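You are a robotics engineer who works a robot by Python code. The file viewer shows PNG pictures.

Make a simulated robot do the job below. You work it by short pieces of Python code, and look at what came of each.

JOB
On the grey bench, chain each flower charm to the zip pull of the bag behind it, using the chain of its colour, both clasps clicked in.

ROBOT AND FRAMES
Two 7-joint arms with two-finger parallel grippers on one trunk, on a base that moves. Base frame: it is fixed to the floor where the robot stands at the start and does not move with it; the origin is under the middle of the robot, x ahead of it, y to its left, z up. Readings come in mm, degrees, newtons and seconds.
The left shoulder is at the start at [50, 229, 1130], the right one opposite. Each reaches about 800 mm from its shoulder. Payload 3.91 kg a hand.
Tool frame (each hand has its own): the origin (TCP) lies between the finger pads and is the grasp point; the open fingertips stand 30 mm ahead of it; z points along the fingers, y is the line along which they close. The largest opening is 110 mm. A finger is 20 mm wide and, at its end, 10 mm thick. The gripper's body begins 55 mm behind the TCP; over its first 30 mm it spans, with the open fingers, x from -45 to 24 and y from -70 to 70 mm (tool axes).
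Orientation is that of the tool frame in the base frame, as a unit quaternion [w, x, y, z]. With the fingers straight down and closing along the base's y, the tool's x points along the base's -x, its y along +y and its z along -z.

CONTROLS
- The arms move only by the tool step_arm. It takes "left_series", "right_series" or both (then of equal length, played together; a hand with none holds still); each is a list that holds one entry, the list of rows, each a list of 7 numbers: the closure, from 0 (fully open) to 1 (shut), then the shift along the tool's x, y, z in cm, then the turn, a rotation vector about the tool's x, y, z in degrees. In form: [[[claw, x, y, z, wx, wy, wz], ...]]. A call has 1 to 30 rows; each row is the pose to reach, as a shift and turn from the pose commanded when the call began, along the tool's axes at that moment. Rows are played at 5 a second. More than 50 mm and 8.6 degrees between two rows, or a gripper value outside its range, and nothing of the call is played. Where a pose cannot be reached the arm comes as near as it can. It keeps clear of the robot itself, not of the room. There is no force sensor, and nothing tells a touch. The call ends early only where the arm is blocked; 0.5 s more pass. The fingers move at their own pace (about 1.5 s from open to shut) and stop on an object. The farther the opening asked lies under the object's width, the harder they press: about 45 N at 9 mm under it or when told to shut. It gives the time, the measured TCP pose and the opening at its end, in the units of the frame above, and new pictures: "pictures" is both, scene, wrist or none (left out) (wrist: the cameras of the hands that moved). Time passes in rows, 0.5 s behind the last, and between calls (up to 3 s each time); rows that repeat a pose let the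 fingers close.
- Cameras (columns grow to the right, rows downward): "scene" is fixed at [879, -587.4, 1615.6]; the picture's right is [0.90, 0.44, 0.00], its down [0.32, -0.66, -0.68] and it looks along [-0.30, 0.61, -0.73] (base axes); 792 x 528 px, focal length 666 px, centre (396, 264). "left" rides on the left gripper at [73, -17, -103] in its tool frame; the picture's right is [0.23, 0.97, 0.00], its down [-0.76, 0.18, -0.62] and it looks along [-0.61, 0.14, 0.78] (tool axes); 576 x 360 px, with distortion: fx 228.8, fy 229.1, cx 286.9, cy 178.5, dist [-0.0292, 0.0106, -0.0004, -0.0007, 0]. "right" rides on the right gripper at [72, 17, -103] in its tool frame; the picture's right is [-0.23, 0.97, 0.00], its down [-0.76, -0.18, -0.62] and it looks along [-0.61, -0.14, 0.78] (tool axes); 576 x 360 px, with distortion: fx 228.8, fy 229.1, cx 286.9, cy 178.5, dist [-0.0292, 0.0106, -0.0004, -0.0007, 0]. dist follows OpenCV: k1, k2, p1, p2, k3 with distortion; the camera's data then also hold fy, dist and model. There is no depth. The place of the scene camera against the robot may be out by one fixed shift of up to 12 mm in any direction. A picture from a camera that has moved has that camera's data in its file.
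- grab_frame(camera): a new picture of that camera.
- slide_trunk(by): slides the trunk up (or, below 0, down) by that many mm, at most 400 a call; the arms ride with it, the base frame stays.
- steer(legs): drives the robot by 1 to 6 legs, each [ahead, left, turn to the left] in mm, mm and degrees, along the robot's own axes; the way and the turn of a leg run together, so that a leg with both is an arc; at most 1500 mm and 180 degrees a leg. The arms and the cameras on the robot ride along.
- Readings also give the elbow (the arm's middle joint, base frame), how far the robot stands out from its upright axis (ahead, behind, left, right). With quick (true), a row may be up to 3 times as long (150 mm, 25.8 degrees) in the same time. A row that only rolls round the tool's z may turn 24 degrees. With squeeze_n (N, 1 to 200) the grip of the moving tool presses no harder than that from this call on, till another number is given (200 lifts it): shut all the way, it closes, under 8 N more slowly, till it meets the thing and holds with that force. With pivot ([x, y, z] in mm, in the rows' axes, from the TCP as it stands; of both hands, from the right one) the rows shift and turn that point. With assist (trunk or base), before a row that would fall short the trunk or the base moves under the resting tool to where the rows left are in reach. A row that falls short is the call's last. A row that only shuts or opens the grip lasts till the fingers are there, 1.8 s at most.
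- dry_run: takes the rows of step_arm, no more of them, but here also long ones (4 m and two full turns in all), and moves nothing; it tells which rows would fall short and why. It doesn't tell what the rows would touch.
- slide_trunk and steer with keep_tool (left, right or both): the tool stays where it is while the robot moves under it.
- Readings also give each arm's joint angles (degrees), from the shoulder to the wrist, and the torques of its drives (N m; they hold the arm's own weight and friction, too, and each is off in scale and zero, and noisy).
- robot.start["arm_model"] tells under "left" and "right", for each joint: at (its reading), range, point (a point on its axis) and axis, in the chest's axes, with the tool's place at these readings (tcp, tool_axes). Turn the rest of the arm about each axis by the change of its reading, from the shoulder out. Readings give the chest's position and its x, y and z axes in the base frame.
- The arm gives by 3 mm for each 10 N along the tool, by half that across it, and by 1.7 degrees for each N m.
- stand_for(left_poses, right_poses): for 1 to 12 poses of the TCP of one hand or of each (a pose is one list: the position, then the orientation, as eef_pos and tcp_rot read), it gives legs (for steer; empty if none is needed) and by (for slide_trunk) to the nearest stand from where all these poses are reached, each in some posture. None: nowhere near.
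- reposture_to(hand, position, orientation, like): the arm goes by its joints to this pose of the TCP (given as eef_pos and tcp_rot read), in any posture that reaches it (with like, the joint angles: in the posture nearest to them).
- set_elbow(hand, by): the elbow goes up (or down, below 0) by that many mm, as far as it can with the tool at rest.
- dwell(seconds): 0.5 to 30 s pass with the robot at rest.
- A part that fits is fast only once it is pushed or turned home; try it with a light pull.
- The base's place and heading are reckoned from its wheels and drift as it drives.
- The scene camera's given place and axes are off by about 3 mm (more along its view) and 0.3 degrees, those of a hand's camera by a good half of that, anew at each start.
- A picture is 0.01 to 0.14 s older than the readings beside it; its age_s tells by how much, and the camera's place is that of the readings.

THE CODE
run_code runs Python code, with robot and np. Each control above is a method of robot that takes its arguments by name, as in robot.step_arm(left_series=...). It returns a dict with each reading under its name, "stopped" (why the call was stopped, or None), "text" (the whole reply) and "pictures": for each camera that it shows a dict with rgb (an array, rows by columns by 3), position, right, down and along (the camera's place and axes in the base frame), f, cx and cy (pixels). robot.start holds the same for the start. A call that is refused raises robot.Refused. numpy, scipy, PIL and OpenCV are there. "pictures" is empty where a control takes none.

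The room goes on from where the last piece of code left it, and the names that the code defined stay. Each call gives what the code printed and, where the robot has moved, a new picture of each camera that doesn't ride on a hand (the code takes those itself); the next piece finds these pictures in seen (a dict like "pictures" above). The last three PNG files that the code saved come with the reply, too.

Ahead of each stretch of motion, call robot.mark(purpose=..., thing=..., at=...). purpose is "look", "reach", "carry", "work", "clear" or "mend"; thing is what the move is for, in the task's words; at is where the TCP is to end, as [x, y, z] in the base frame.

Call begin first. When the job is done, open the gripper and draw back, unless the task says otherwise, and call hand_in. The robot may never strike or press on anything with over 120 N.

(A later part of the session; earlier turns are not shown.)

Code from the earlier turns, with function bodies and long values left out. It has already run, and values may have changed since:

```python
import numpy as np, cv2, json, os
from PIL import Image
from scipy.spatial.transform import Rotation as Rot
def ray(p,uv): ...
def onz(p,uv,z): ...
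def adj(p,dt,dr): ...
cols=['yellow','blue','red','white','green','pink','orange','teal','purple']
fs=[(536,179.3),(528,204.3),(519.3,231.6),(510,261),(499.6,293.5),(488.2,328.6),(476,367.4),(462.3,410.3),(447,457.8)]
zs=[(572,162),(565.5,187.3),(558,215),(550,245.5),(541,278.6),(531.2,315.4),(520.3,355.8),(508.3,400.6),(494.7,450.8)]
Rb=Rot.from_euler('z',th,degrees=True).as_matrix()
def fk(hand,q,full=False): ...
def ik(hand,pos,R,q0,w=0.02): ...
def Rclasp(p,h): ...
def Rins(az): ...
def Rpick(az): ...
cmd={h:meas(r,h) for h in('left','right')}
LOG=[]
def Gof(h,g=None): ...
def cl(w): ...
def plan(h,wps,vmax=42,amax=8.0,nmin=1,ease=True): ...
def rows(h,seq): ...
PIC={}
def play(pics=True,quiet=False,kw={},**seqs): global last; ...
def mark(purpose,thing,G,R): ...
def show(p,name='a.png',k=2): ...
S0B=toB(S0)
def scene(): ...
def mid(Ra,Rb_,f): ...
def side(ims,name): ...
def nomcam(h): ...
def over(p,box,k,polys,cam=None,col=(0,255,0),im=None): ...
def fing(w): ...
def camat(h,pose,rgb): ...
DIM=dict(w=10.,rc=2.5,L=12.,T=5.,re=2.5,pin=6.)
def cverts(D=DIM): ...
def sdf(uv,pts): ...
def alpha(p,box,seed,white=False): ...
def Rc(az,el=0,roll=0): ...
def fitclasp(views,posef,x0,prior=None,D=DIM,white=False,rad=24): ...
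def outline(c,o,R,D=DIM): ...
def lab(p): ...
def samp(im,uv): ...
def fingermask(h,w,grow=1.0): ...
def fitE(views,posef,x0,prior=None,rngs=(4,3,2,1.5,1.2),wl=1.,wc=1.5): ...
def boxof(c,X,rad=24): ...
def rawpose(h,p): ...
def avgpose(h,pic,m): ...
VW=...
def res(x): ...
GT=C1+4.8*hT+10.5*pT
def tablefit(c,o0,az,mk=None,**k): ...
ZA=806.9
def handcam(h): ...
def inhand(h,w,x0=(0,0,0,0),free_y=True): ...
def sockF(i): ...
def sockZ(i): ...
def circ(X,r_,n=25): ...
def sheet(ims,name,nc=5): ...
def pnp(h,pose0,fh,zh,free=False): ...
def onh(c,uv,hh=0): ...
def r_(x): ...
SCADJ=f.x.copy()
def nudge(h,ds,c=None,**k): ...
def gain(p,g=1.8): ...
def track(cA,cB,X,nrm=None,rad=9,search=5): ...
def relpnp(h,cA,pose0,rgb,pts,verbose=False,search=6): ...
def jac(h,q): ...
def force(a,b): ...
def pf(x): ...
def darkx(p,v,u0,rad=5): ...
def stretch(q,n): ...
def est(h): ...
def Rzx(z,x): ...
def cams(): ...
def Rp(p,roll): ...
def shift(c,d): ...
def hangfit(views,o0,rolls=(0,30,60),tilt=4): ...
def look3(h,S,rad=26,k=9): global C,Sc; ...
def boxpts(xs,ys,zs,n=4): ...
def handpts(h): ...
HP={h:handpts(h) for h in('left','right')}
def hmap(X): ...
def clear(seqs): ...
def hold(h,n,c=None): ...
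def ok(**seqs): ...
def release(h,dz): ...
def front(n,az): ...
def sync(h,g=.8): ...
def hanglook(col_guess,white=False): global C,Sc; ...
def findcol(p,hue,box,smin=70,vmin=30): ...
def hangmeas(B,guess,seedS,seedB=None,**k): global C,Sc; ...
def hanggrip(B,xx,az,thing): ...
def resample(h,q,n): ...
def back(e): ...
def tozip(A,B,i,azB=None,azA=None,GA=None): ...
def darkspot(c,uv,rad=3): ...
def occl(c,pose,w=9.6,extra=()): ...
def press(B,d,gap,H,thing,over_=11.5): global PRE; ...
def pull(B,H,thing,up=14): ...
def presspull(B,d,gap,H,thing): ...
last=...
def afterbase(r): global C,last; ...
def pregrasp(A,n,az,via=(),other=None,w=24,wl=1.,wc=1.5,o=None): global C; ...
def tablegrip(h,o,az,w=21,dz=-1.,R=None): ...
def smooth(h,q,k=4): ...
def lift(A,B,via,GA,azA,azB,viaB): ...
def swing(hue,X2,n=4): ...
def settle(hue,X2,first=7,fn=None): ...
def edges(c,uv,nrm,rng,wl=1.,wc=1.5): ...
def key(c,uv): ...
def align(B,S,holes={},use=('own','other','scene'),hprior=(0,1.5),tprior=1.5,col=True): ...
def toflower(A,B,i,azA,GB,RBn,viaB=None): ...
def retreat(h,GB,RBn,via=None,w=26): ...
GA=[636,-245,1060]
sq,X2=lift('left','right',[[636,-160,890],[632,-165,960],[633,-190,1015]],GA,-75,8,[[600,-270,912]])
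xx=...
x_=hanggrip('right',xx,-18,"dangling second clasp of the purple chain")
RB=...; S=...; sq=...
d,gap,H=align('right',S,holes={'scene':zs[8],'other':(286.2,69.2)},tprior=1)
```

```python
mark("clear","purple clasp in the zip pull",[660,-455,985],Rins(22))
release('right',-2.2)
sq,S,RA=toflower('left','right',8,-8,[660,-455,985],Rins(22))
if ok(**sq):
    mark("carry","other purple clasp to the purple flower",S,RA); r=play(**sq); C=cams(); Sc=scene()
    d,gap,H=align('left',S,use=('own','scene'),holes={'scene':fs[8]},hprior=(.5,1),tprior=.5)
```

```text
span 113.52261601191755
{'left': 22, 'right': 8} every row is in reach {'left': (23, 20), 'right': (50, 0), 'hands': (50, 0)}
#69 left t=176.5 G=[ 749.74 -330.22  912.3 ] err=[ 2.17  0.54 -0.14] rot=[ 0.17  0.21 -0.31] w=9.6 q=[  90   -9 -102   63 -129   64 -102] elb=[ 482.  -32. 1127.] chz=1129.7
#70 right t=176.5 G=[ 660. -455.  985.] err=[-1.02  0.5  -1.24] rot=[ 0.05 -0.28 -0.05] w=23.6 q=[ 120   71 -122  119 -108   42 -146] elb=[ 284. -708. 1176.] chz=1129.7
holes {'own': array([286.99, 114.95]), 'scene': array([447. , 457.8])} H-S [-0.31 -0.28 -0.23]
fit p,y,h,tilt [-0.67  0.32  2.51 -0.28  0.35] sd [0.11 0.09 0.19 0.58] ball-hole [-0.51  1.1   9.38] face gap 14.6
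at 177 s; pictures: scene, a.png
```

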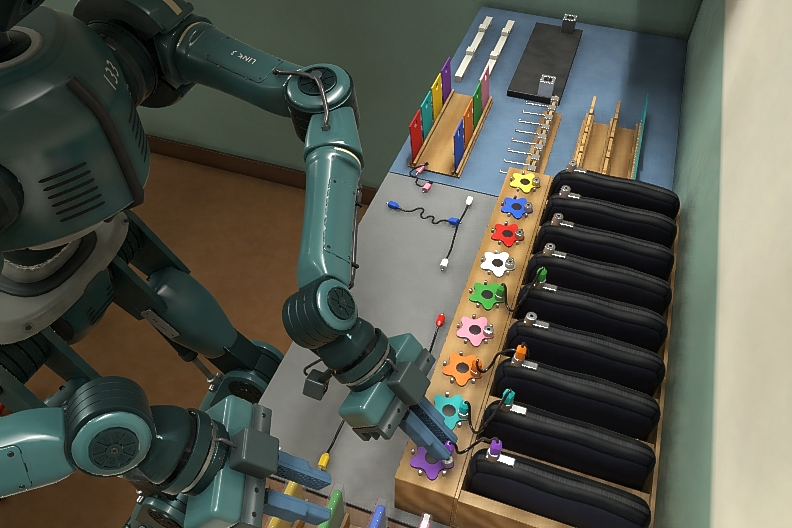

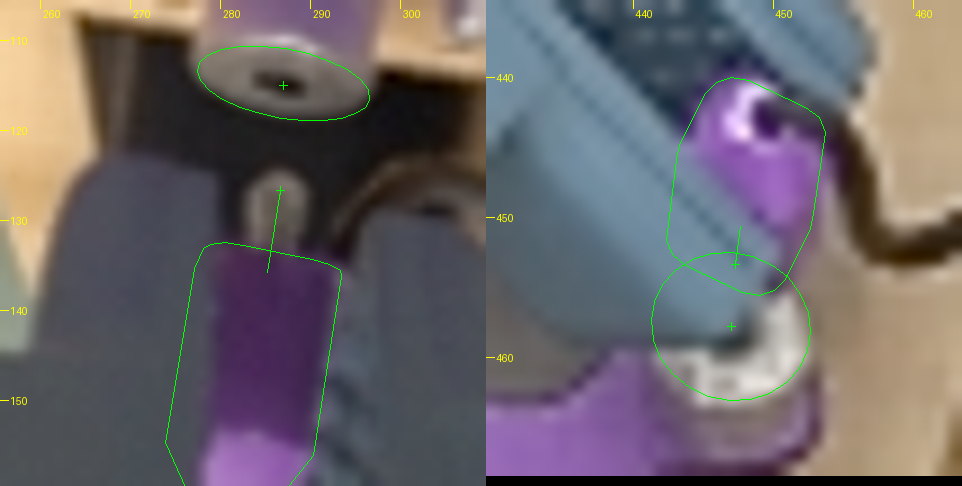

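```python
e=presspull('left',np.array([.5,-1.0]),14.4,H,"purple clasp in the purple flower")
```

```text
#71 left t=178.1 G=[ 750.24 -331.22  886.4 ] err=[ 0.23  1.31 12.46] rot=[-0.14 -1.41 -0.35] w=9.6 q=[  88  -10 -103   62 -132   62 -100] elb=[ 482.  -34. 1117.] chz=1130.4
force [-4.64  1.56 23.91] face-hole [2.37 0.09 0.07]
#72 left t=179.2 G=[ 750.24 -331.22  900.4 ] err=[ 0.68  0.85 -0.24] rot=[ 0.19  0.31 -0.31] w=9.6 q=[  89  -10 -103   62 -130   63 -101] elb=[ 480.  -36. 1119.] chz=1129.4
force [ 0.93 -0.01 -1.01] face-hole [0.96 0.8  1.48]
at 179 s; pictures: scene, a.png
```

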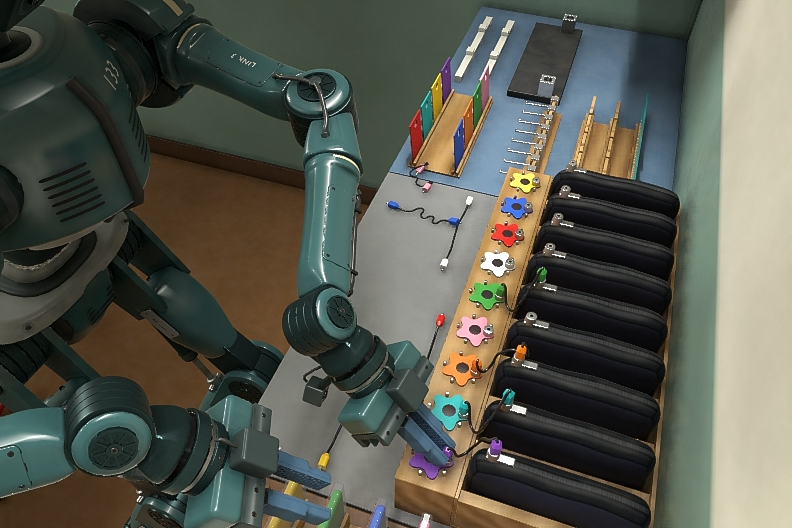

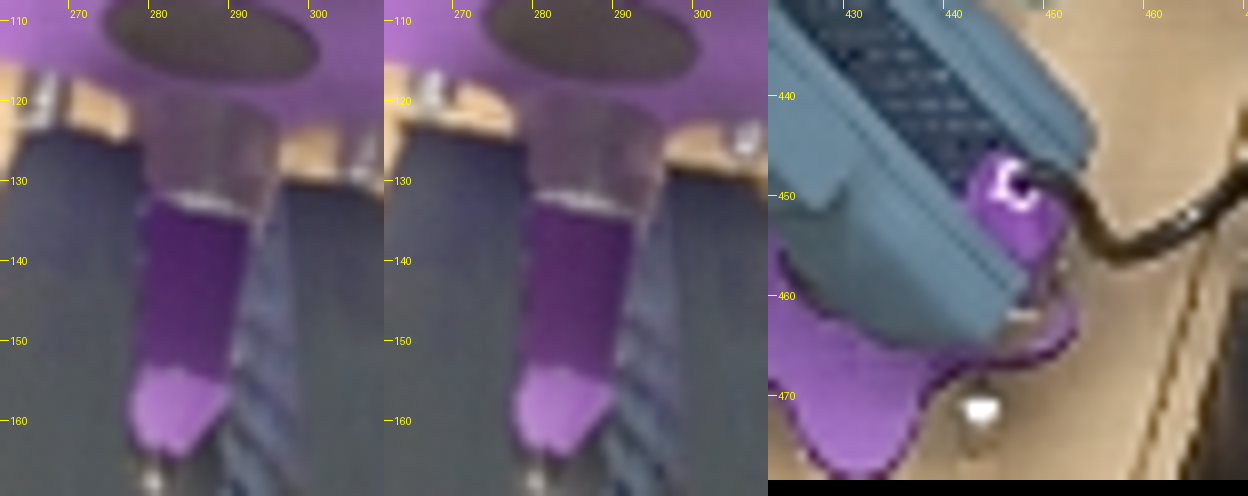

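```python
mark("clear","purple clasp in the flower",[640,-190,945],Rins(-15))
release('left',-2.0)
ql=retreat('left',[640,-190,945],Rins(-15))
qr=hold('right',2)+plan('right',[([615,-430,985],mid(cmd['right'][1],Rpick(90),.6),cl(24))],vmax=30)
if ok(left=ql,right=qr):
    r=play(left=ql,right=qr,pics=False)
    mark("reach","stand for the yellow, blue, white, red and pink chains",[615,-190,985],cmd['right'][1])
    afterbase(robot.steer(legs=[[0,240,0]]))
    over(C['left'],(0,0,576,230),2,[sockF(j)[None] for j in range(9)]+[sockZ(j)[None] for j in range(9)]).save('a.png')
```

```text
{'left': 8, 'right': 14} every row is in reach {'left': (33, 0), 'right': (69, 2), 'hands': (67, 0)}
#74 left t=183.0 G=[ 640. -190.  945.] err=[0.91 0.6  0.86] rot=[ 0.17 -0.09 -0.  ] w=25.6 q=[  97   24 -102  115 -134   72  -92] elb=[ 474.  147. 1161.] chz=1131.8
#75 right t=183.0 G=[ 615. -430.  985.] err=[-1.    1.12 -1.03] rot=[ 0.01 -0.15  0.02] w=23.6 q=[ 118   62 -116  102  -62   64 -102] elb=[ 329. -684. 1199.] chz=1131.8
None [126.9, 65.6, 6.6]
left [642.08  49.46 945.92]
right [ 615.09 -190.89  983.79]
at 186 s; pictures: scene, a.png
```

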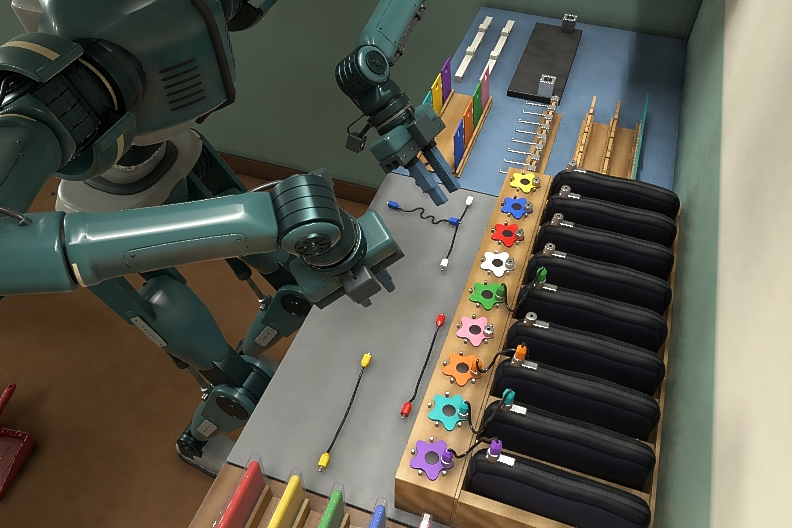

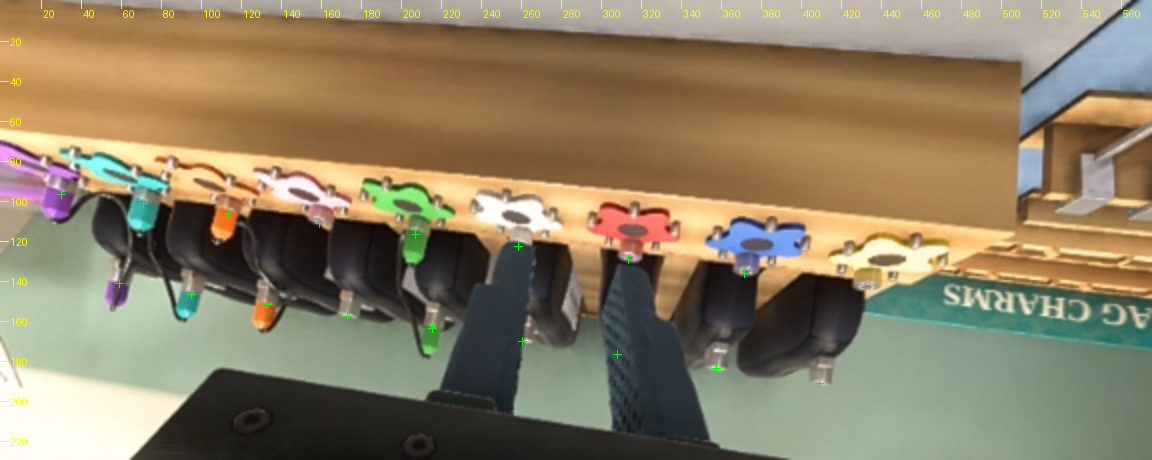

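```python
a=np.radians(10); Rv=Rzx([np.sin(a),0,-np.cos(a)],[0,1,0]); o=np.array([669.5,-62.3,ZA])
Gv=o+[.7,-7,-4.7]
q=plan('right',[([645,-110,890],mid(cmd['right'][1],Rv,.8),cl(22)),(Gv-24*Rv[:,2],Rv,cl(20))],vmax=30)
if ok(right=q):
    mark("reach","red chain's clasp by the ledge",Gv,Rv); r=play(right=q); C=cams()
    o,az,cost=tablefit(C['right'],o,90,fingermask('right',20)); print(o,az,cost)
    over(C['right'],boxof(C['right'],o,30),7,outline(C['right'],o,Rc(az))).save('a.png'); show(PIC['right'],'b.png')
```

```text
{'right': 9} every row is in reach {'right': (38, 8), 'hands': (15, 8)}
at 186 s; pictures: scene
```

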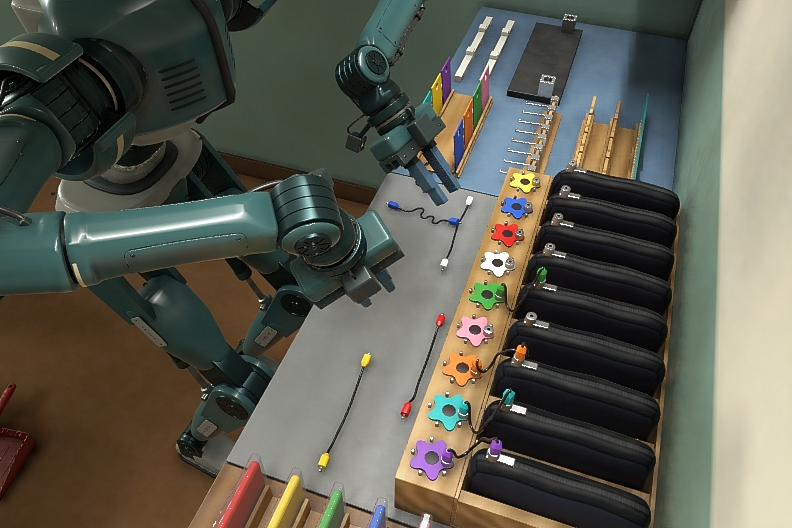

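```python
ql=plan('left',[([620,135,935],Rins(-12),cl(26))],vmax=22)
if ok(right=q,left=ql):
    mark("reach","red chain's clasp by the ledge",Gv,Rv); r=play(right=q,left=ql); C=cams()
    o,az,cost=tablefit(C['right'],o,90,fingermask('right',20)); print(o,az,cost)
    over(C['right'],boxof(C['right'],o,30),7,outline(C['right'],o,Rc(az))).save('a.png'); show(PIC['right'],'b.png')
```

```text
{'right': 9, 'left': 6} every row is in reach {'left': (147, 5), 'right': (38, 8), 'hands': (95, 7)}
#78 right t=188.8 G=[666.03 -69.3  825.84] err=[-0.62  1.44 -1.15] rot=[-0.    0.16 -0.08] w=20.6 q=[ 105   21 -128   88  -83   55  -28] elb=[ 472. -280. 1194.] chz=1129.5
#79 left t=188.8 G=[620. 135. 935.] err=[-1.76  0.65 -1.04] rot=[ 0.   -0.12 -0.21] w=25.6 q=[  96   40 -105  128 -139   72  -92] elb=[ 432.  461. 1153.] chz=1129.5
[669.49 -61.79 806.9 ] 89.38475822172437 4.698138655242902
at 189 s; pictures: scene, a.png, b.png
```

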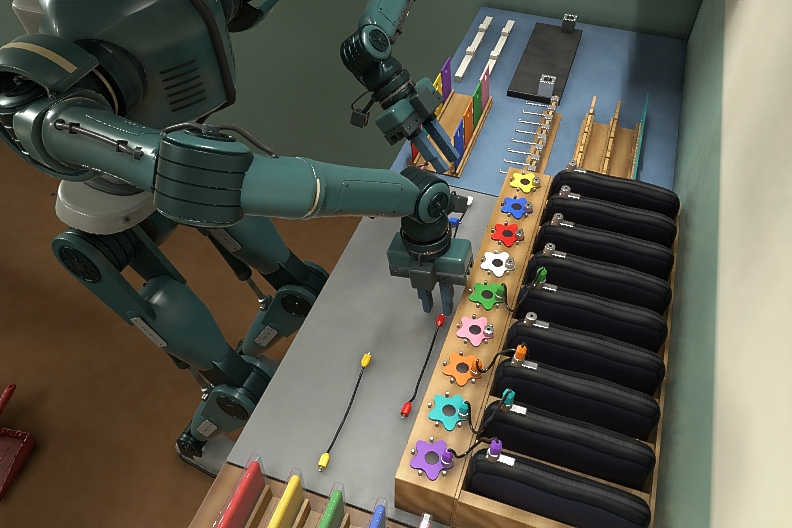

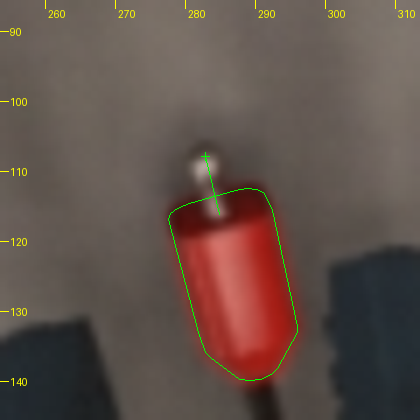

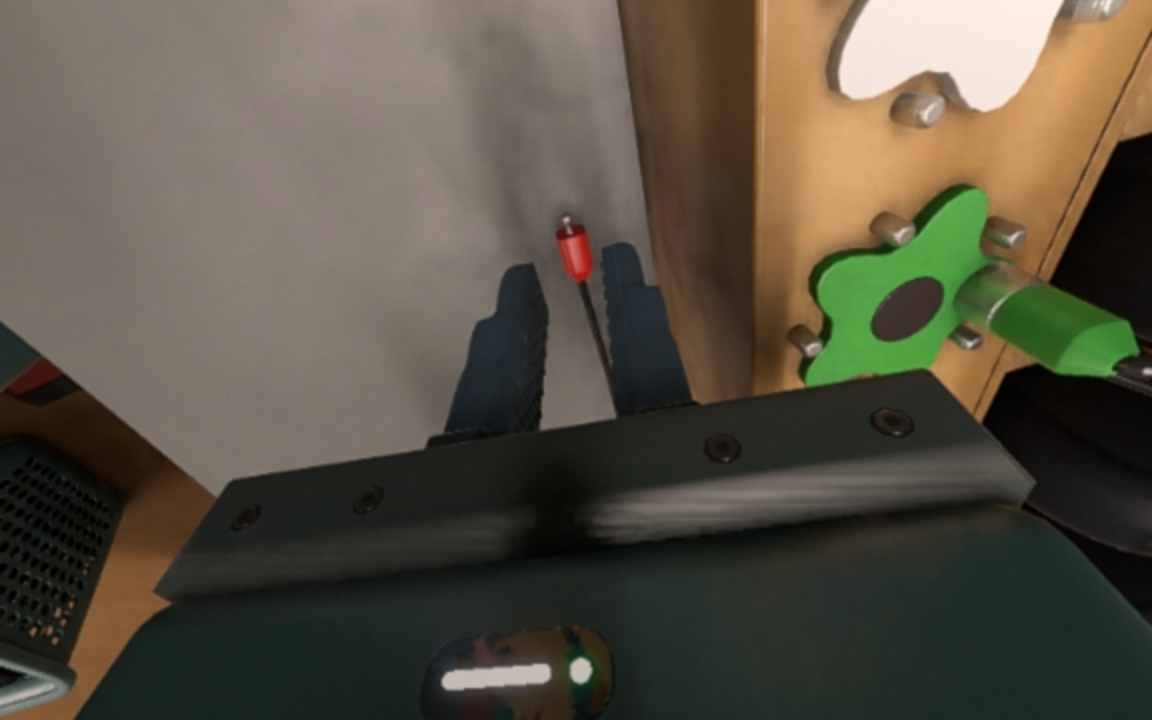

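```python
c=C['right']; b=onz(c,(400,167.5),884.3); o_,d_=ray(c,(405,174)); t=(b[:2]-o_[:2])@d_[:2]/(d_[:2]@d_[:2]); print('peg',b,o_+t*d_)
print('basket',onz(c,(35,280),150))
p,R_=est('right'); Gm=p+R_@GT; sync('right',.5); Gv=o+(Gof('right')-Gm)*[1,1,0]+[.7,-7,-5.0]
X=HP['right']@Rv.T+(Gv-Rv@GT); k=X[:,0]>695; print('body over ledge: max u',X[k][:,0].max(),'min z',X[k][:,2].min())
```

```text
peg [711.07 -69.6  884.3 ] [710.68 -69.88 889.1 ]
basket [-710.29 -787.1   150.  ]
body over ledge: max u 708.9214762602483 min z 899.1285849475429
at 189 s; pictures: none, as the robot has not moved
```

```python
q=plan('right',[(Gv-8*Rv[:,2],Rv,cl(18)),(Gv,Rv,cl(18))],vmax=10); q+=[(q[-1][0],Rv,cl(7))]
r=play(right=q,pics=False)
if r['right_width']>8.3:
    G2=Gv+[-40,-10,0]
    q=plan('right',[(G2,Rv,cl(7))],vmax=14); q+=[(q[-1][0],Rv,cl(22))]
    mark("carry","red clasp, slid clear of the ledge",G2,Rv); r=play(right=q,pics=False)
    o=o+[-40,-10,0]
    o,az=pregrasp('right','redL',90,via=[(G2+[0,0,16],mid(Rv,Rpick(90),.15),cl(23))],o=o)
```

```text
#80 right t=190.4 G=[670.22 -69.53 801.9 ] err=[ 0.41 -0.16 -0.51] rot=[ 0.05 -0.24 -0.08] w=10.3 q=[ 101   21 -127   85  -86   53  -27] elb=[ 474. -277. 1173.] chz=1130.4
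#81 right t=192.1 G=[630.22 -79.53 801.9 ] err=[ 0.04 -1.18  0.39] rot=[ 0.05 -0.24 -0.  ] w=22.0 q=[ 101   26 -126   97  -94   55  -19] elb=[ 464. -305. 1174.] chz=1130.7
{'right': 7} every row is in reach {'right': (37, 0), 'hands': (97, 0)}
#82 right t=194.1 G=[629.49 -76.79 826.9 ] err=[ 0.21 -1.18 -0.08] rot=[-0.11  0.06 -0.33] w=23.9 q=[  78   48 -100   85  -50   49  -75] elb=[ 399. -399. 1084.] chz=1130.8
[631.29 -72.22 806.9 ] 89.87947255960178 2.8300346480090486
at 194 s; pictures: scene, a.png
```

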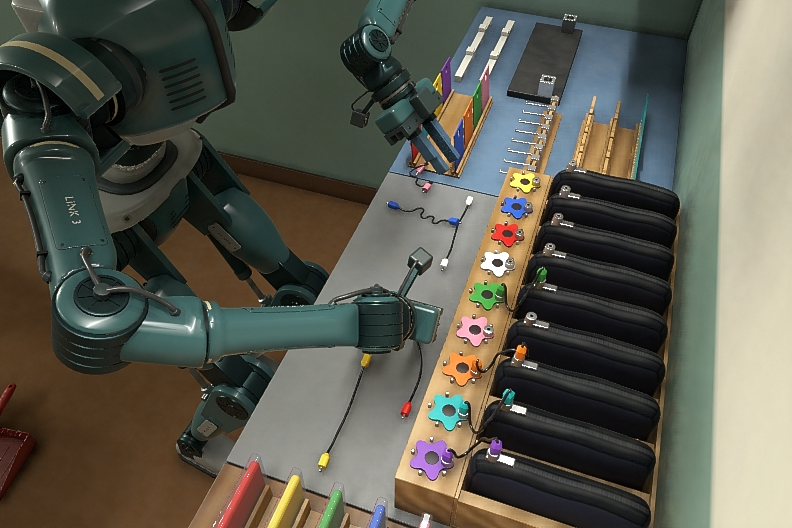

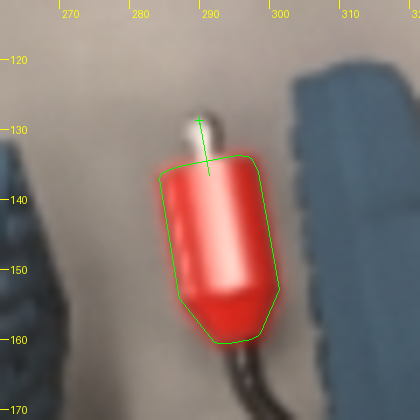

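```python
im=tablegrip('right',o,90); im.resize((500,500)).save('b.png')
GA=[636,35,1060]
sq,X2=lift('right','left',[[630,-100,890],[630,-105,960],[632,-60,1020]],GA,75,-8,[[598,70,912]])
if 9<LOG[-1]['w']<10.3 and ok(**sq):
    mark("carry","red chain, lifted so its second clasp dangles",GA,Rpick(75))
    r=play(**sq); uv=settle(0,X2,10); xx=hangmeas('left',X2+[0,0,8],uv)
```

```text
#83 right t=195.6 G=[631.08 -71.82 805.9 ] err=[-0.4   1.28  0.12] rot=[ 0.14 -0.03  0.08] w=9.6 q=[  76   46 -100   83  -50   48  -77] elb=[ 401. -394. 1073.] chz=1130.8
in hand [ 0.1  -0.26 -0.41  0.91] 2.843556297223957 z 806.7874814244352
{'right': 17, 'left': 17} every row is in reach {'left': (110, 16), 'right': (20, 0), 'hands': (89, 14)}
#84 right t=199.3 G=[ 636.   35. 1060.] err=[-0.3  -0.58 -0.78] rot=[ 0.13 -0.2   0.19] w=9.5 q=[ 109   40 -100   99  -59   47  -24] elb=[ 420. -361. 1211.] chz=1130.5
#85 left t=199.3 G=[594.27  17.31 897.6 ] err=[-0.9   1.08 -2.24] rot=[ 0.18 -0.05  0.2 ] w=25.6 q=[  89   13 -104  116 -142   86  -77] elb=[ 489.  327. 1120.] chz=1130.5
210.1 [433.31 228.36] 0.08
centre [627.21  18.75 906.35] [0.3, 0.3]
fit [626.93  18.55 897.91   0.03  -1.31  22.61] 10.510907844482336
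at 210 s; pictures: scene, b.png, a.png
```

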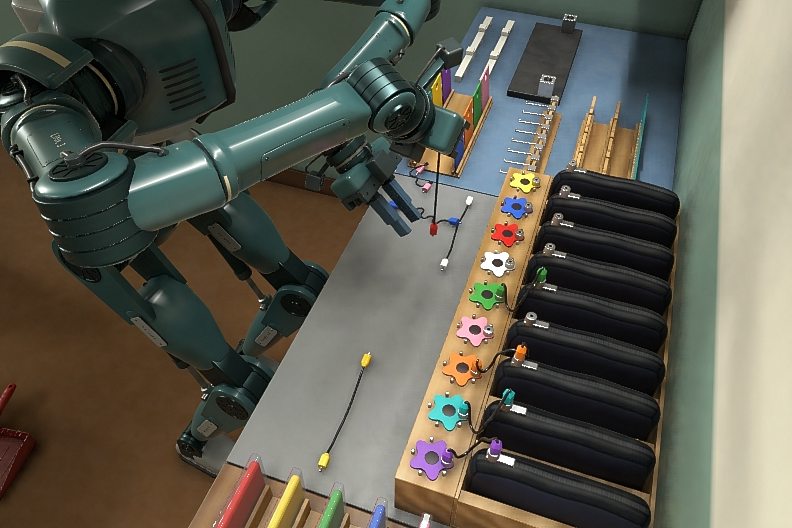

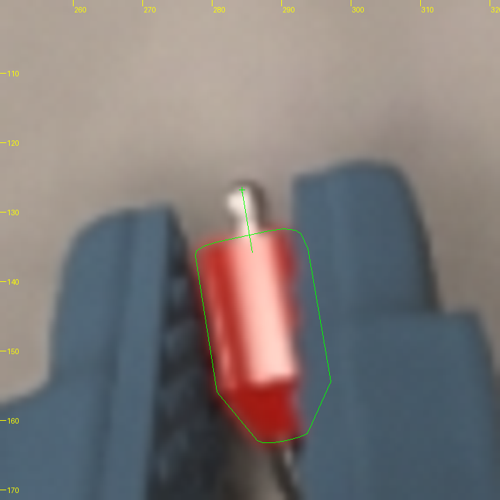

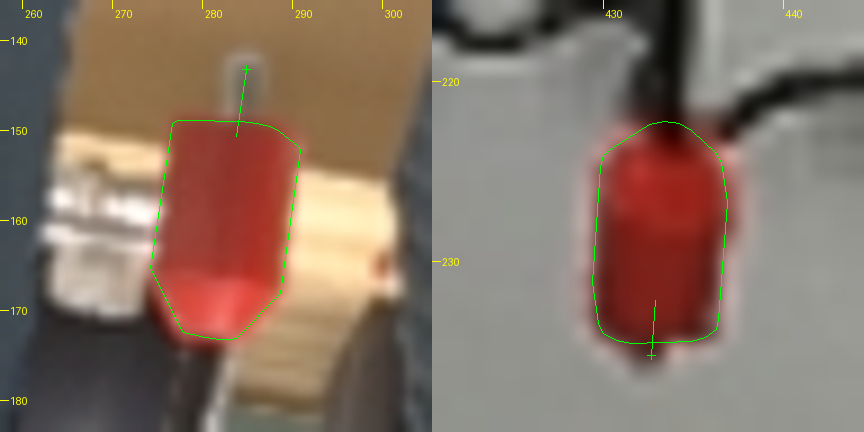

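```python
def grabcarry(A,B,xx,az,name,azB=None,**k):
    global C,Sc,S,RB
    i=cols.index(name); x_=hanggrip(B,xx,az,f"dangling second clasp of the {name} chain")
    if x_ is None: return None,None,None
    Image.open('a.png').resize((800,400)).save('b.png')
    if 8.8<LOG[-1]['w']<10.3:
        sq,S,RB=tozip(A,B,i,azB=azB)
        if ok(**sq):
            mark("carry",f"{name} clasp to the zip pull",S,RB); play(**sq); C=cams(); Sc=scene(); return align(B,S,holes={'scene':zs[i]},tprior=1,**k)
    return None,None,None
d,gap,H=grabcarry('right','left',xx,15,'red')
```

```text
{'left': 7} every row is in reach {'left': (109, 0), 'hands': (54, 4)}
#86 left t=212.2 G=[627.31  18.79 897.91] err=[ 0.05 -0.99  0.45] rot=[-0.08  0.11 -0.2 ] w=9.5 q=[  87    3 -100   99 -136   98  -67] elb=[ 492.  275. 1112.] chz=1130.5
in hand [-0.12 -0.05 -0.87  0.44] 3.288138872738603
span [134. 119. 109. 104. 101. 101. 103. 106. 108. 109.]
{'right': 10, 'left': 10} every row is in reach {'left': (15, 9), 'right': (83, 9), 'hands': (37, 4)}
#87 right t=214.7 G=[ 768.48  -16.94 1012.4 ] err=[-0.65  1.26 -0.08] rot=[-0.36 -0.06  0.  ] w=9.5 q=[ 97  30 -96  66 -54  55 -44] elb=[ 457. -322. 1163.] chz=1130.5
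#88 left t=214.7 G=[800.48  63.06 961.9 ] err=[ 0.7  -2.3   1.16] rot=[ 0.03 -0.09  0.22] w=9.5 q=[  93   20  -97   79 -120   53 -128] elb=[ 487.  361. 1146.] chz=1130.5
holes {'own': array([292.38, 116.78]), 'other': array([286.33,  69.21]), 'scene': array([558., 215.])} H-S [0.56 0.62 0.41]
fit p,y,h,tilt [ 0.45  0.2  -0.47 -1.13  0.2 ] sd [0.1  0.08 0.17 1.23] ball-hole [-0.11 -2.51  8.91] face gap 14.1
at 216 s; pictures: scene, b.png, a.png
```

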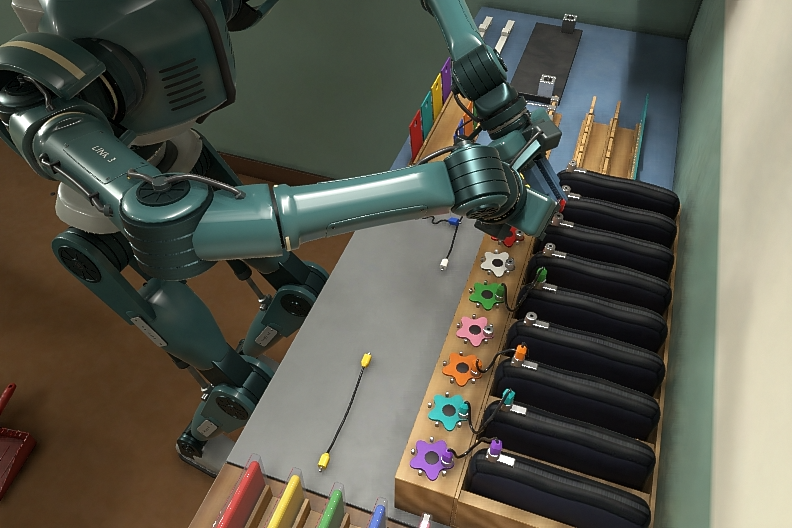

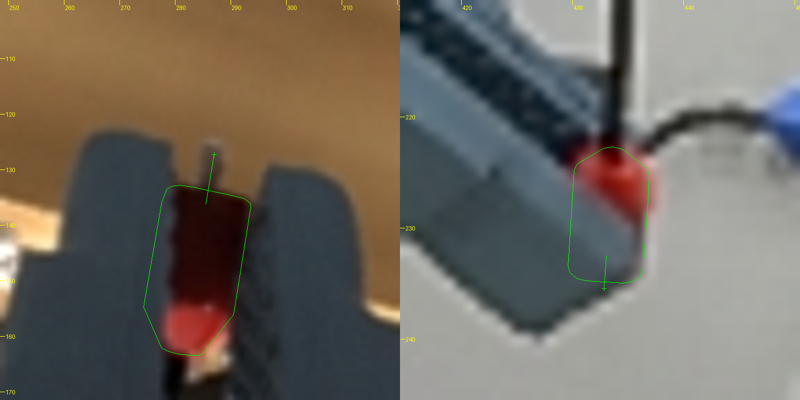

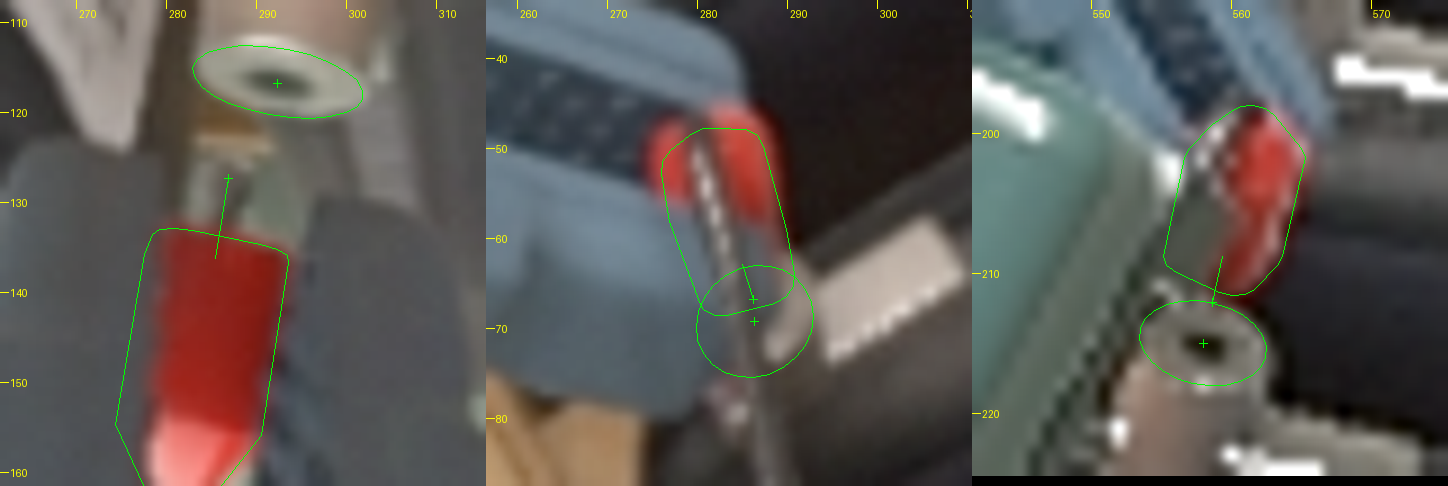

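```python
e=presspull('left',np.array([.3,2.5]),14.0,H,"red clasp in the zip pull")
```

```text
#89 left t=217.7 G=[800.78  65.56 936.4 ] err=[ 1.16 -1.76 11.36] rot=[-0.42 -1.51  0.17] w=9.5 q=[  91   20  -98   79 -124   50 -125] elb=[ 481.  363. 1135.] chz=1131.9
force [-2.28  1.09 19.75] face-hole [ 2.18  0.55 -0.34]
#90 left t=218.6 G=[800.78  65.56 950.4 ] err=[ 0.07  0.08 -0.64] rot=[0.08 0.12 0.21] w=9.5 q=[  92   20  -97   79 -122   52 -127] elb=[ 482.  364. 1140.] chz=1131.3
force [ 2.59 -1.06 -2.92] face-hole [-0.02  2.58  0.52]
at 219 s; pictures: scene, a.png
```

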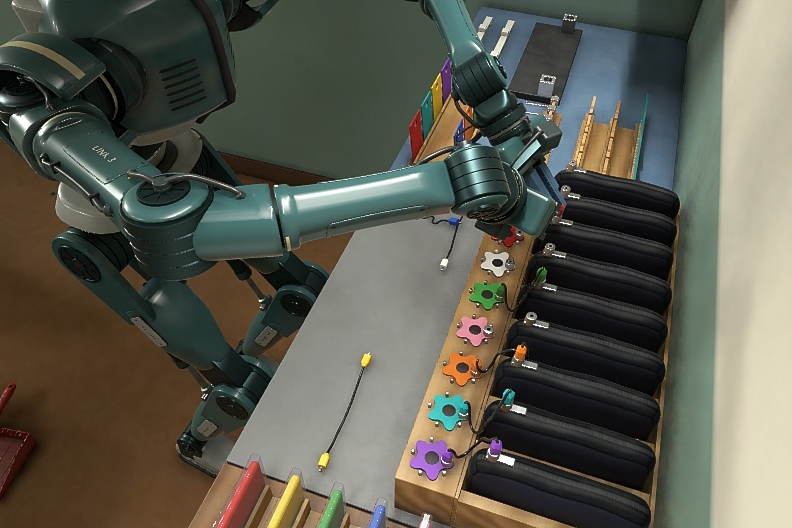

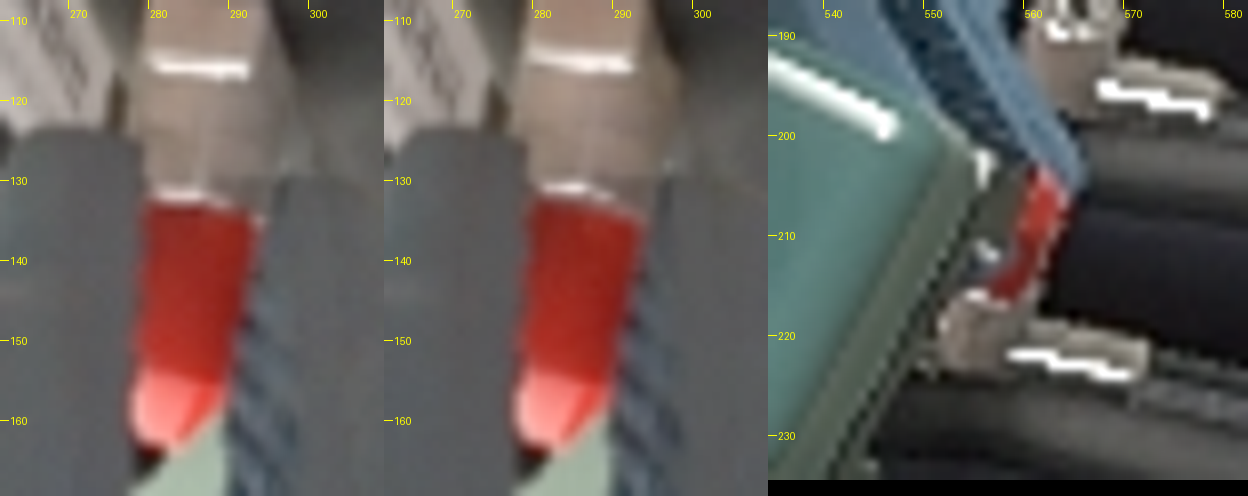

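```python
def Rpick2(az,el): 
    p=Rc(az,el)[:,0]; return Rclasp(p,[0,0,1])
chest=Rb.T@np.array(last['chest position'])
print(chest)
for h in('left','right'):
    for az,el in((-5,0),(-5,7)):
        q0=np.array([70,30,-100,110,-140,70,40.]); R=Rpick2(az,el); q,e=ik(h,np.array([636,148,808])-R@GT-chest,R,q0); T,A_,P_=fk(h,q,True); print(h,az,el,np.round(q),round(e,1),np.round(P_[3]+chest))
q=plan('left',[([700,170,990],mid(cmd['left'][1],Rpick(-80),.4),.8),([640,190,920],Rpick(-80),.8),([625,190,890],Rpick(-40),.8),([632,150,830],Rpick2(-5,5),.8)],vmax=45)
print(len(q),robot.dry_run(left_series=[rows('left',q[:30])])['text'][:600])
```

```text
[ 132.87   49.71 1131.3 ]
left -5 0 [  64.   37.  -94.  116. -163.   74.   86.] 0.0 [ 415.  451. 1018.]
left -5 7 [ 100.   18. -142.  117. -164.   67.  133.] 0.3 [ 479.  363. 1170.]
right -5 0 [  71.   -5. -101.   84. -153.   88.  102.] 0.0 [ 471. -133. 1026.]
right -5 7 [  71.   -6. -106.   85. -159.   89.  108.] 0.0 [ 471. -126. 1027.]
28 left hand would fall short: row 26, 27, 28 (row 26: joint 3, 7 at its end (1 is at the shoulder); short by 3.0 mm and 62.0 degrees; another posture of the arm reaches the last pose; with assist the robot looks for a place from which the rows are in reach)
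at 219 s; pictures: scene
```

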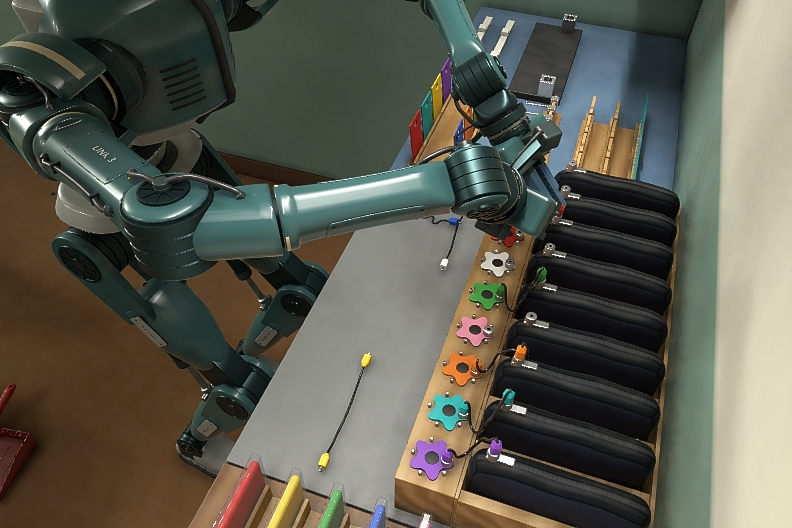

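```python
mark("clear","red clasp in the zip pull",[665,250,985],Rins(-15))
release('left',-2.0)
sq,S,RA=toflower('right','left',2,-5,[665,250,985],Rins(-15))
if ok(**sq):
    mark("carry","other red clasp to the red flower",S,RA); r=play(**sq); C=cams(); Sc=scene()
    d,gap,H=align('right',S,use=('own','scene'),holes={'scene':fs[2]},hprior=(0,1),tprior=.5); show(PIC['left'],'b.png')
```

```text
span 113.3304846315194
{'right': 21, 'left': 10} every row is in reach {'left': (49, 0), 'right': (23, 19), 'hands': (58, 0)}
#92 right t=224.6 G=[750.88  63.26 912.3 ] err=[ 1.42 -1.24  0.46] rot=[ 0.05 -0.18 -0.12] w=9.5 q=[ 109   -2 -128   81 -115   56  -76] elb=[ 478. -159. 1222.] chz=1132.9
#93 left t=224.6 G=[665. 250. 985.] err=[ 0.42 -0.54 -0.14] rot=[-0.14 -0.03 -0.13] w=23.1 q=[  97   62  -96  122 -123   59 -124] elb=[ 348.  541. 1147.] chz=1132.9
holes {'own': array([286.18, 114.72]), 'scene': array([519.3, 231.6])} H-S [-0.    0.51 -0.29]
fit p,y,h,tilt [-0.4   0.12  1.97 -0.17 -0.16] sd [0.14 0.1  0.41 0.54] ball-hole [-0.76 -2.29  9.26] face gap 14.5
at 225 s; pictures: scene, a.png, b.png
```

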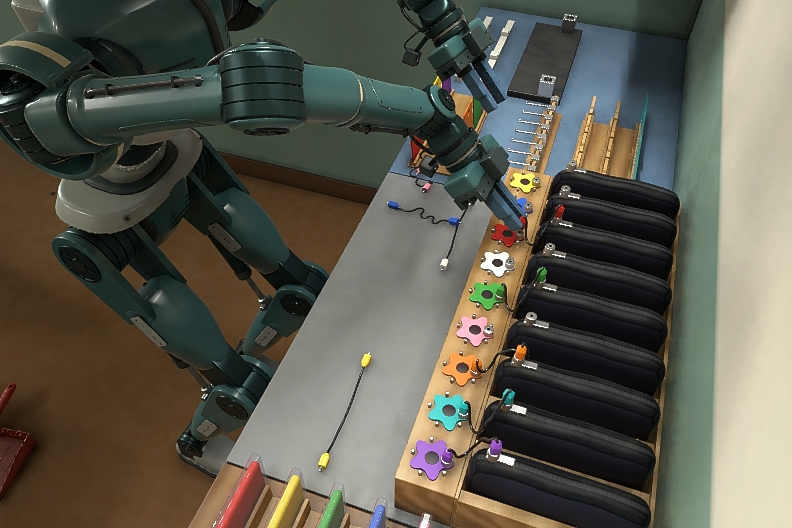

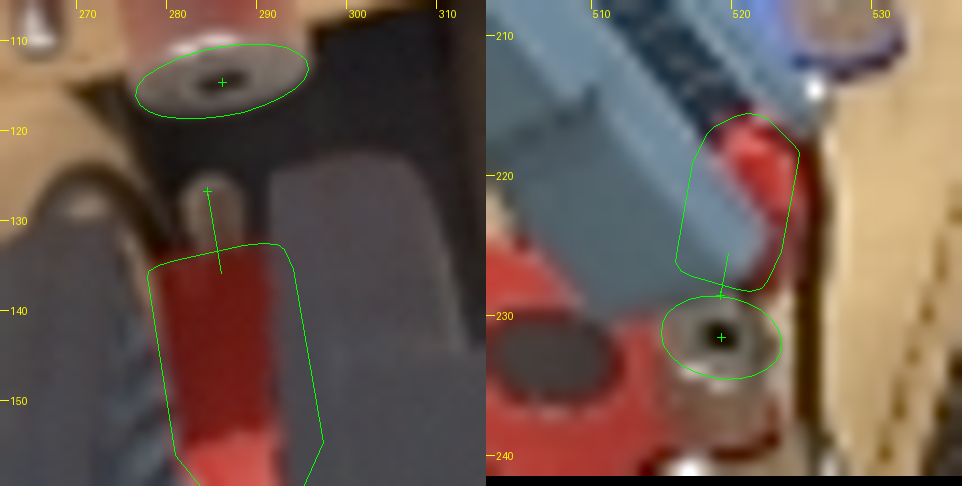

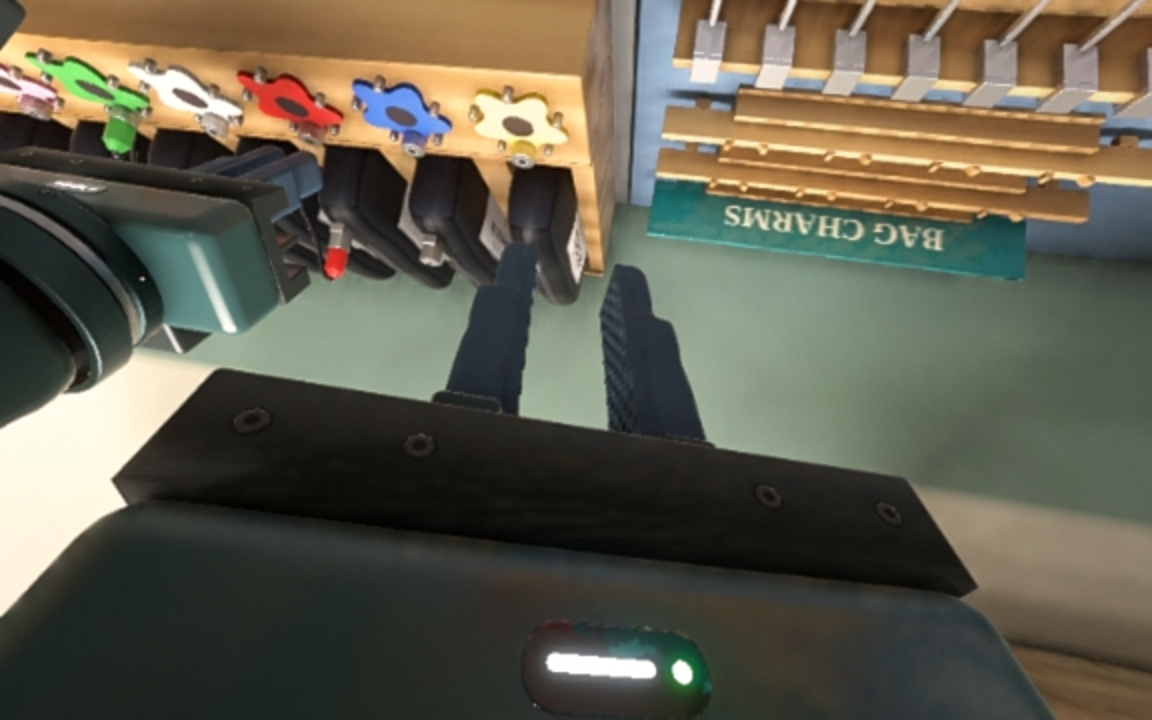

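```python
e=presspull('right',np.array([.3,2.1]),14.3,H,"red clasp in the red flower")
```

```text
#94 right t=226.2 G=[751.18  65.36 886.5 ] err=[-0.77 -0.59 12.06] rot=[ 0.08 -1.32 -0.18] w=9.5 q=[ 106   -2 -127   80 -119   58  -75] elb=[ 482. -156. 1204.] chz=1131.7
force [-4.01 -2.06 18.81] face-hole [0.3  0.94 0.44]
#95 right t=227.2 G=[751.18  65.36 900.5 ] err=[0.18 1.51 0.56] rot=[ 0.06 -0.08 -0.12] w=9.5 q=[ 106   -2 -126   80 -118   58  -76] elb=[ 482. -156. 1206.] chz=1131.8
force [ 1.27  0.07 -0.88] face-hole [0.02 2.8  2.55]
at 227 s; pictures: scene, a.png
```

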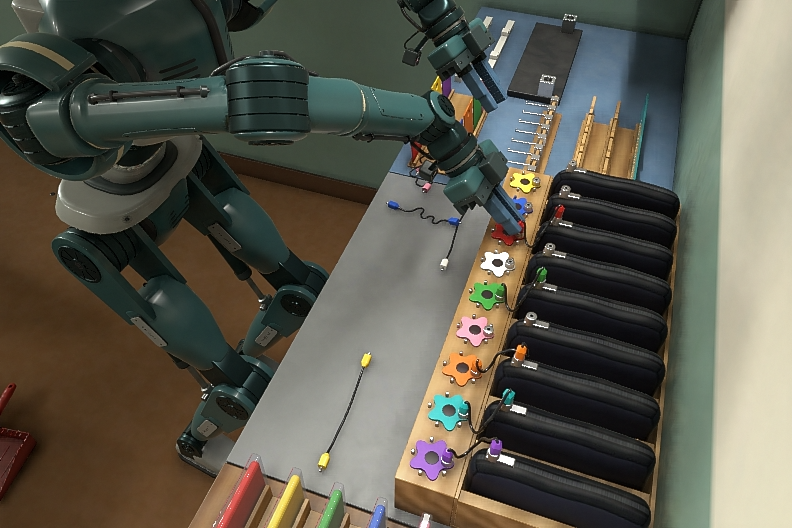

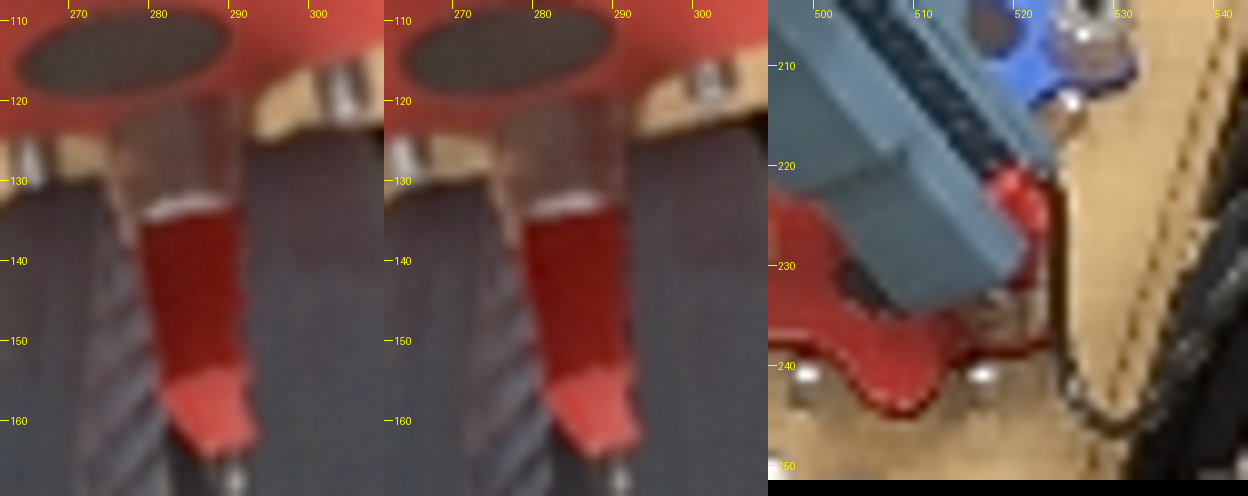

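```python
c0=VW['R2']; S0c=adj(S0B,SCADJ[:3],SCADJ[3:]); S0c.pop('lab',None)
pf6=lambda x:(np.array(x[:3]),Rc(x[3],x[4],x[5]),DIM)
o=onz(c0,(448,36.5),811)
xx,f=fitE([(c0,None)],pf6,[o[0],o[1],811,-5,12,0],prior=lambda x:np.array([(x[2]-ZA-13.3*np.sin(np.radians(x[4])))/.3,x[5]/10]),rngs=(3,2,1.5,1.2)); print(xx,f.cost,np.sqrt(np.diag(np.linalg.inv(f.jac.T@f.jac))))
o,R,_=pf6(xx); cs_=[c0,VW['R1'],VW['L1'],S0c]
side([over(c,boxof(c,o-7*R[:,0],r_),k,outline(c,o,R)) for c,r_,k in zip(cs_,(22,12,12,12),(8,14,14,14))],'a.png'); xb=xx
G=Gof('right');R=cmd['right'][1]; Rg=Rpick2(xb[3],5)
def rollz(R,a): return R@Rot.from_euler('z',a,degrees=True).as_matrix()
for sg in(1,-1):
    q=plan('right',[(G-R[:,2]*20+[0,0,3],R,.8),([670,70,930],rollz(Rins(5),sg*70),.8),([640,115,880],rollz(Rins(5),sg*140),.8),(o+[-5,0,20],Rg,.8)],vmax=40)
    print(sg,len(q),robot.dry_run(right_series=[rows('right',q[:30])])['text'][:500])
```

```text
[635.44 146.59 811.6   -8.67   9.66  -2.91] 12.557088592044527 [0.52 0.71 1.07 1.4  1.86 5.26]
1 25 right hand would fall short: row 24, 25 (row 24: joint 2, 7 at its end (1 is at the shoulder); short by 2.0 mm and 59.0 degrees; another posture of the arm reaches the last pose; with assist the robot looks for a place from which the rows are in reach)
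-1 25 right hand would fall short: row 19, 20, 21, 22, 23, 24, 25 (row 19: the arm would meet the robot's body; short by 10.0 mm and 7.0 degrees; another posture of the arm reaches the last pose; with assist the robot looks for a place from which the rows are in reach)
at 227 s; pictures: scene, a.png
```

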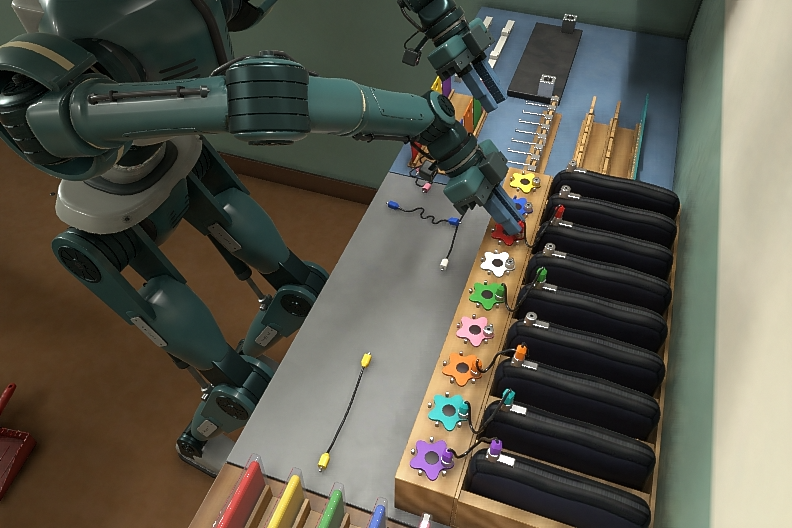

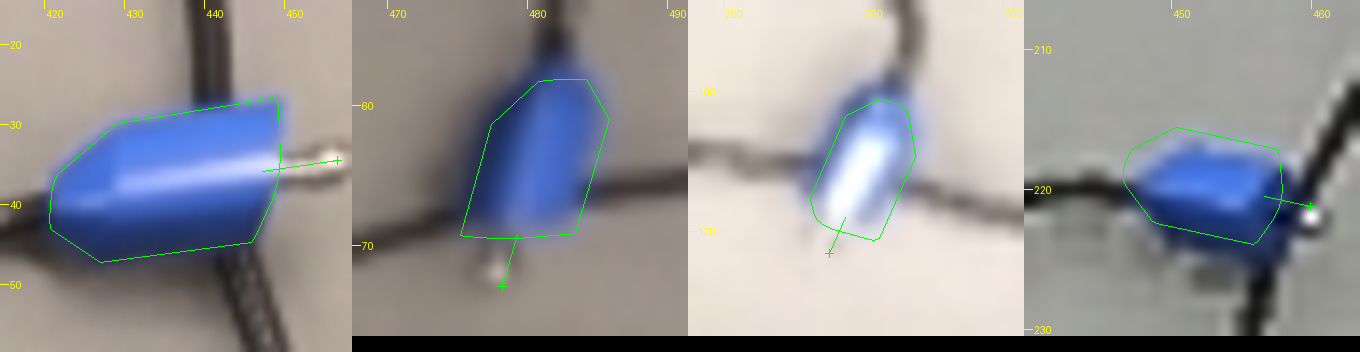

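```python
ob_=np.array([635.4,146.6,810.5]); Rg=Rpick2(-8.7,6)
for off in([0,0,60],[0,0,120]):
    off=np.array(off,float)
    q=plan('left',[(np.array([640,215,930])+off,Rpick(-80),.8),(np.array([630,180,880])+off,Rpick(-45),.8),(ob_+off,Rg,.8)],vmax=48,amax=12)
    print('L',off,len(q),robot.dry_run(left_series=[rows('left',q[:30])])['text'][:300])
    q=plan('right',[(np.array([670,70,930])+off,rollz(Rins(5),-70),.8),(np.array([640,115,880])+off,rollz(Rins(5),-140),.8),(ob_+off,Rg,.8)],vmax=48,amax=12)
    print('R',off,len(q),robot.dry_run(right_series=[rows('right',q[:30])])['text'][:300])
    for h in('left',):
        q,e=ik(h,ob_+off-Rg@GT-chest,Rg,np.array([60,30,-80,110,-140,70,60.])); print(np.round(q),e)
```

```text
L [ 0.  0. 60.] 19 left hand would fall short: row 18, 19 (row 18: joint 3, 7 at its end (1 is at the shoulder); short by 3.0 mm and 58.0 degrees; another posture of the arm reaches the last pose; with assist the robot looks for a place from which the rows are in reach)
R [ 0.  0. 60.] 17 right hand would fall short: row 12, 13, 14, 15, 16, 17 (row 12: the arm would meet the robot's body; short by 12.0 mm and 9.0 degrees; another posture of the arm reaches the last pose; with assist the robot looks for a place from which the rows are in reach)
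[  65.   41.  -88.  124. -164.   77.   81.] 0.03281471313486367
L [  0.   0. 120.] 19 left hand would fall short: row 18, 19 (row 18: joint 3, 7 at its end (1 is at the shoulder); short by 3.0 mm and 61.0 degrees; another posture of the arm reaches the last pose; with assist the robot looks for a place from which the rows are in reach)
R [  0.   0. 120.] 17 right hand would fall short: row 10, 11, 12, 13, 14, 15, 16, 17 (row 10: joint 7 at its end (1 is at the shoulder); short by 6.0 mm and 5.0 degrees; another posture of the arm reaches the last pose; with assist the robot looks for a place from which the rows are in reach)
[  69.   41.  -80.  128. -155.   83.   76.] 0.01623264081177378
at 227 s; pictures: scene
```

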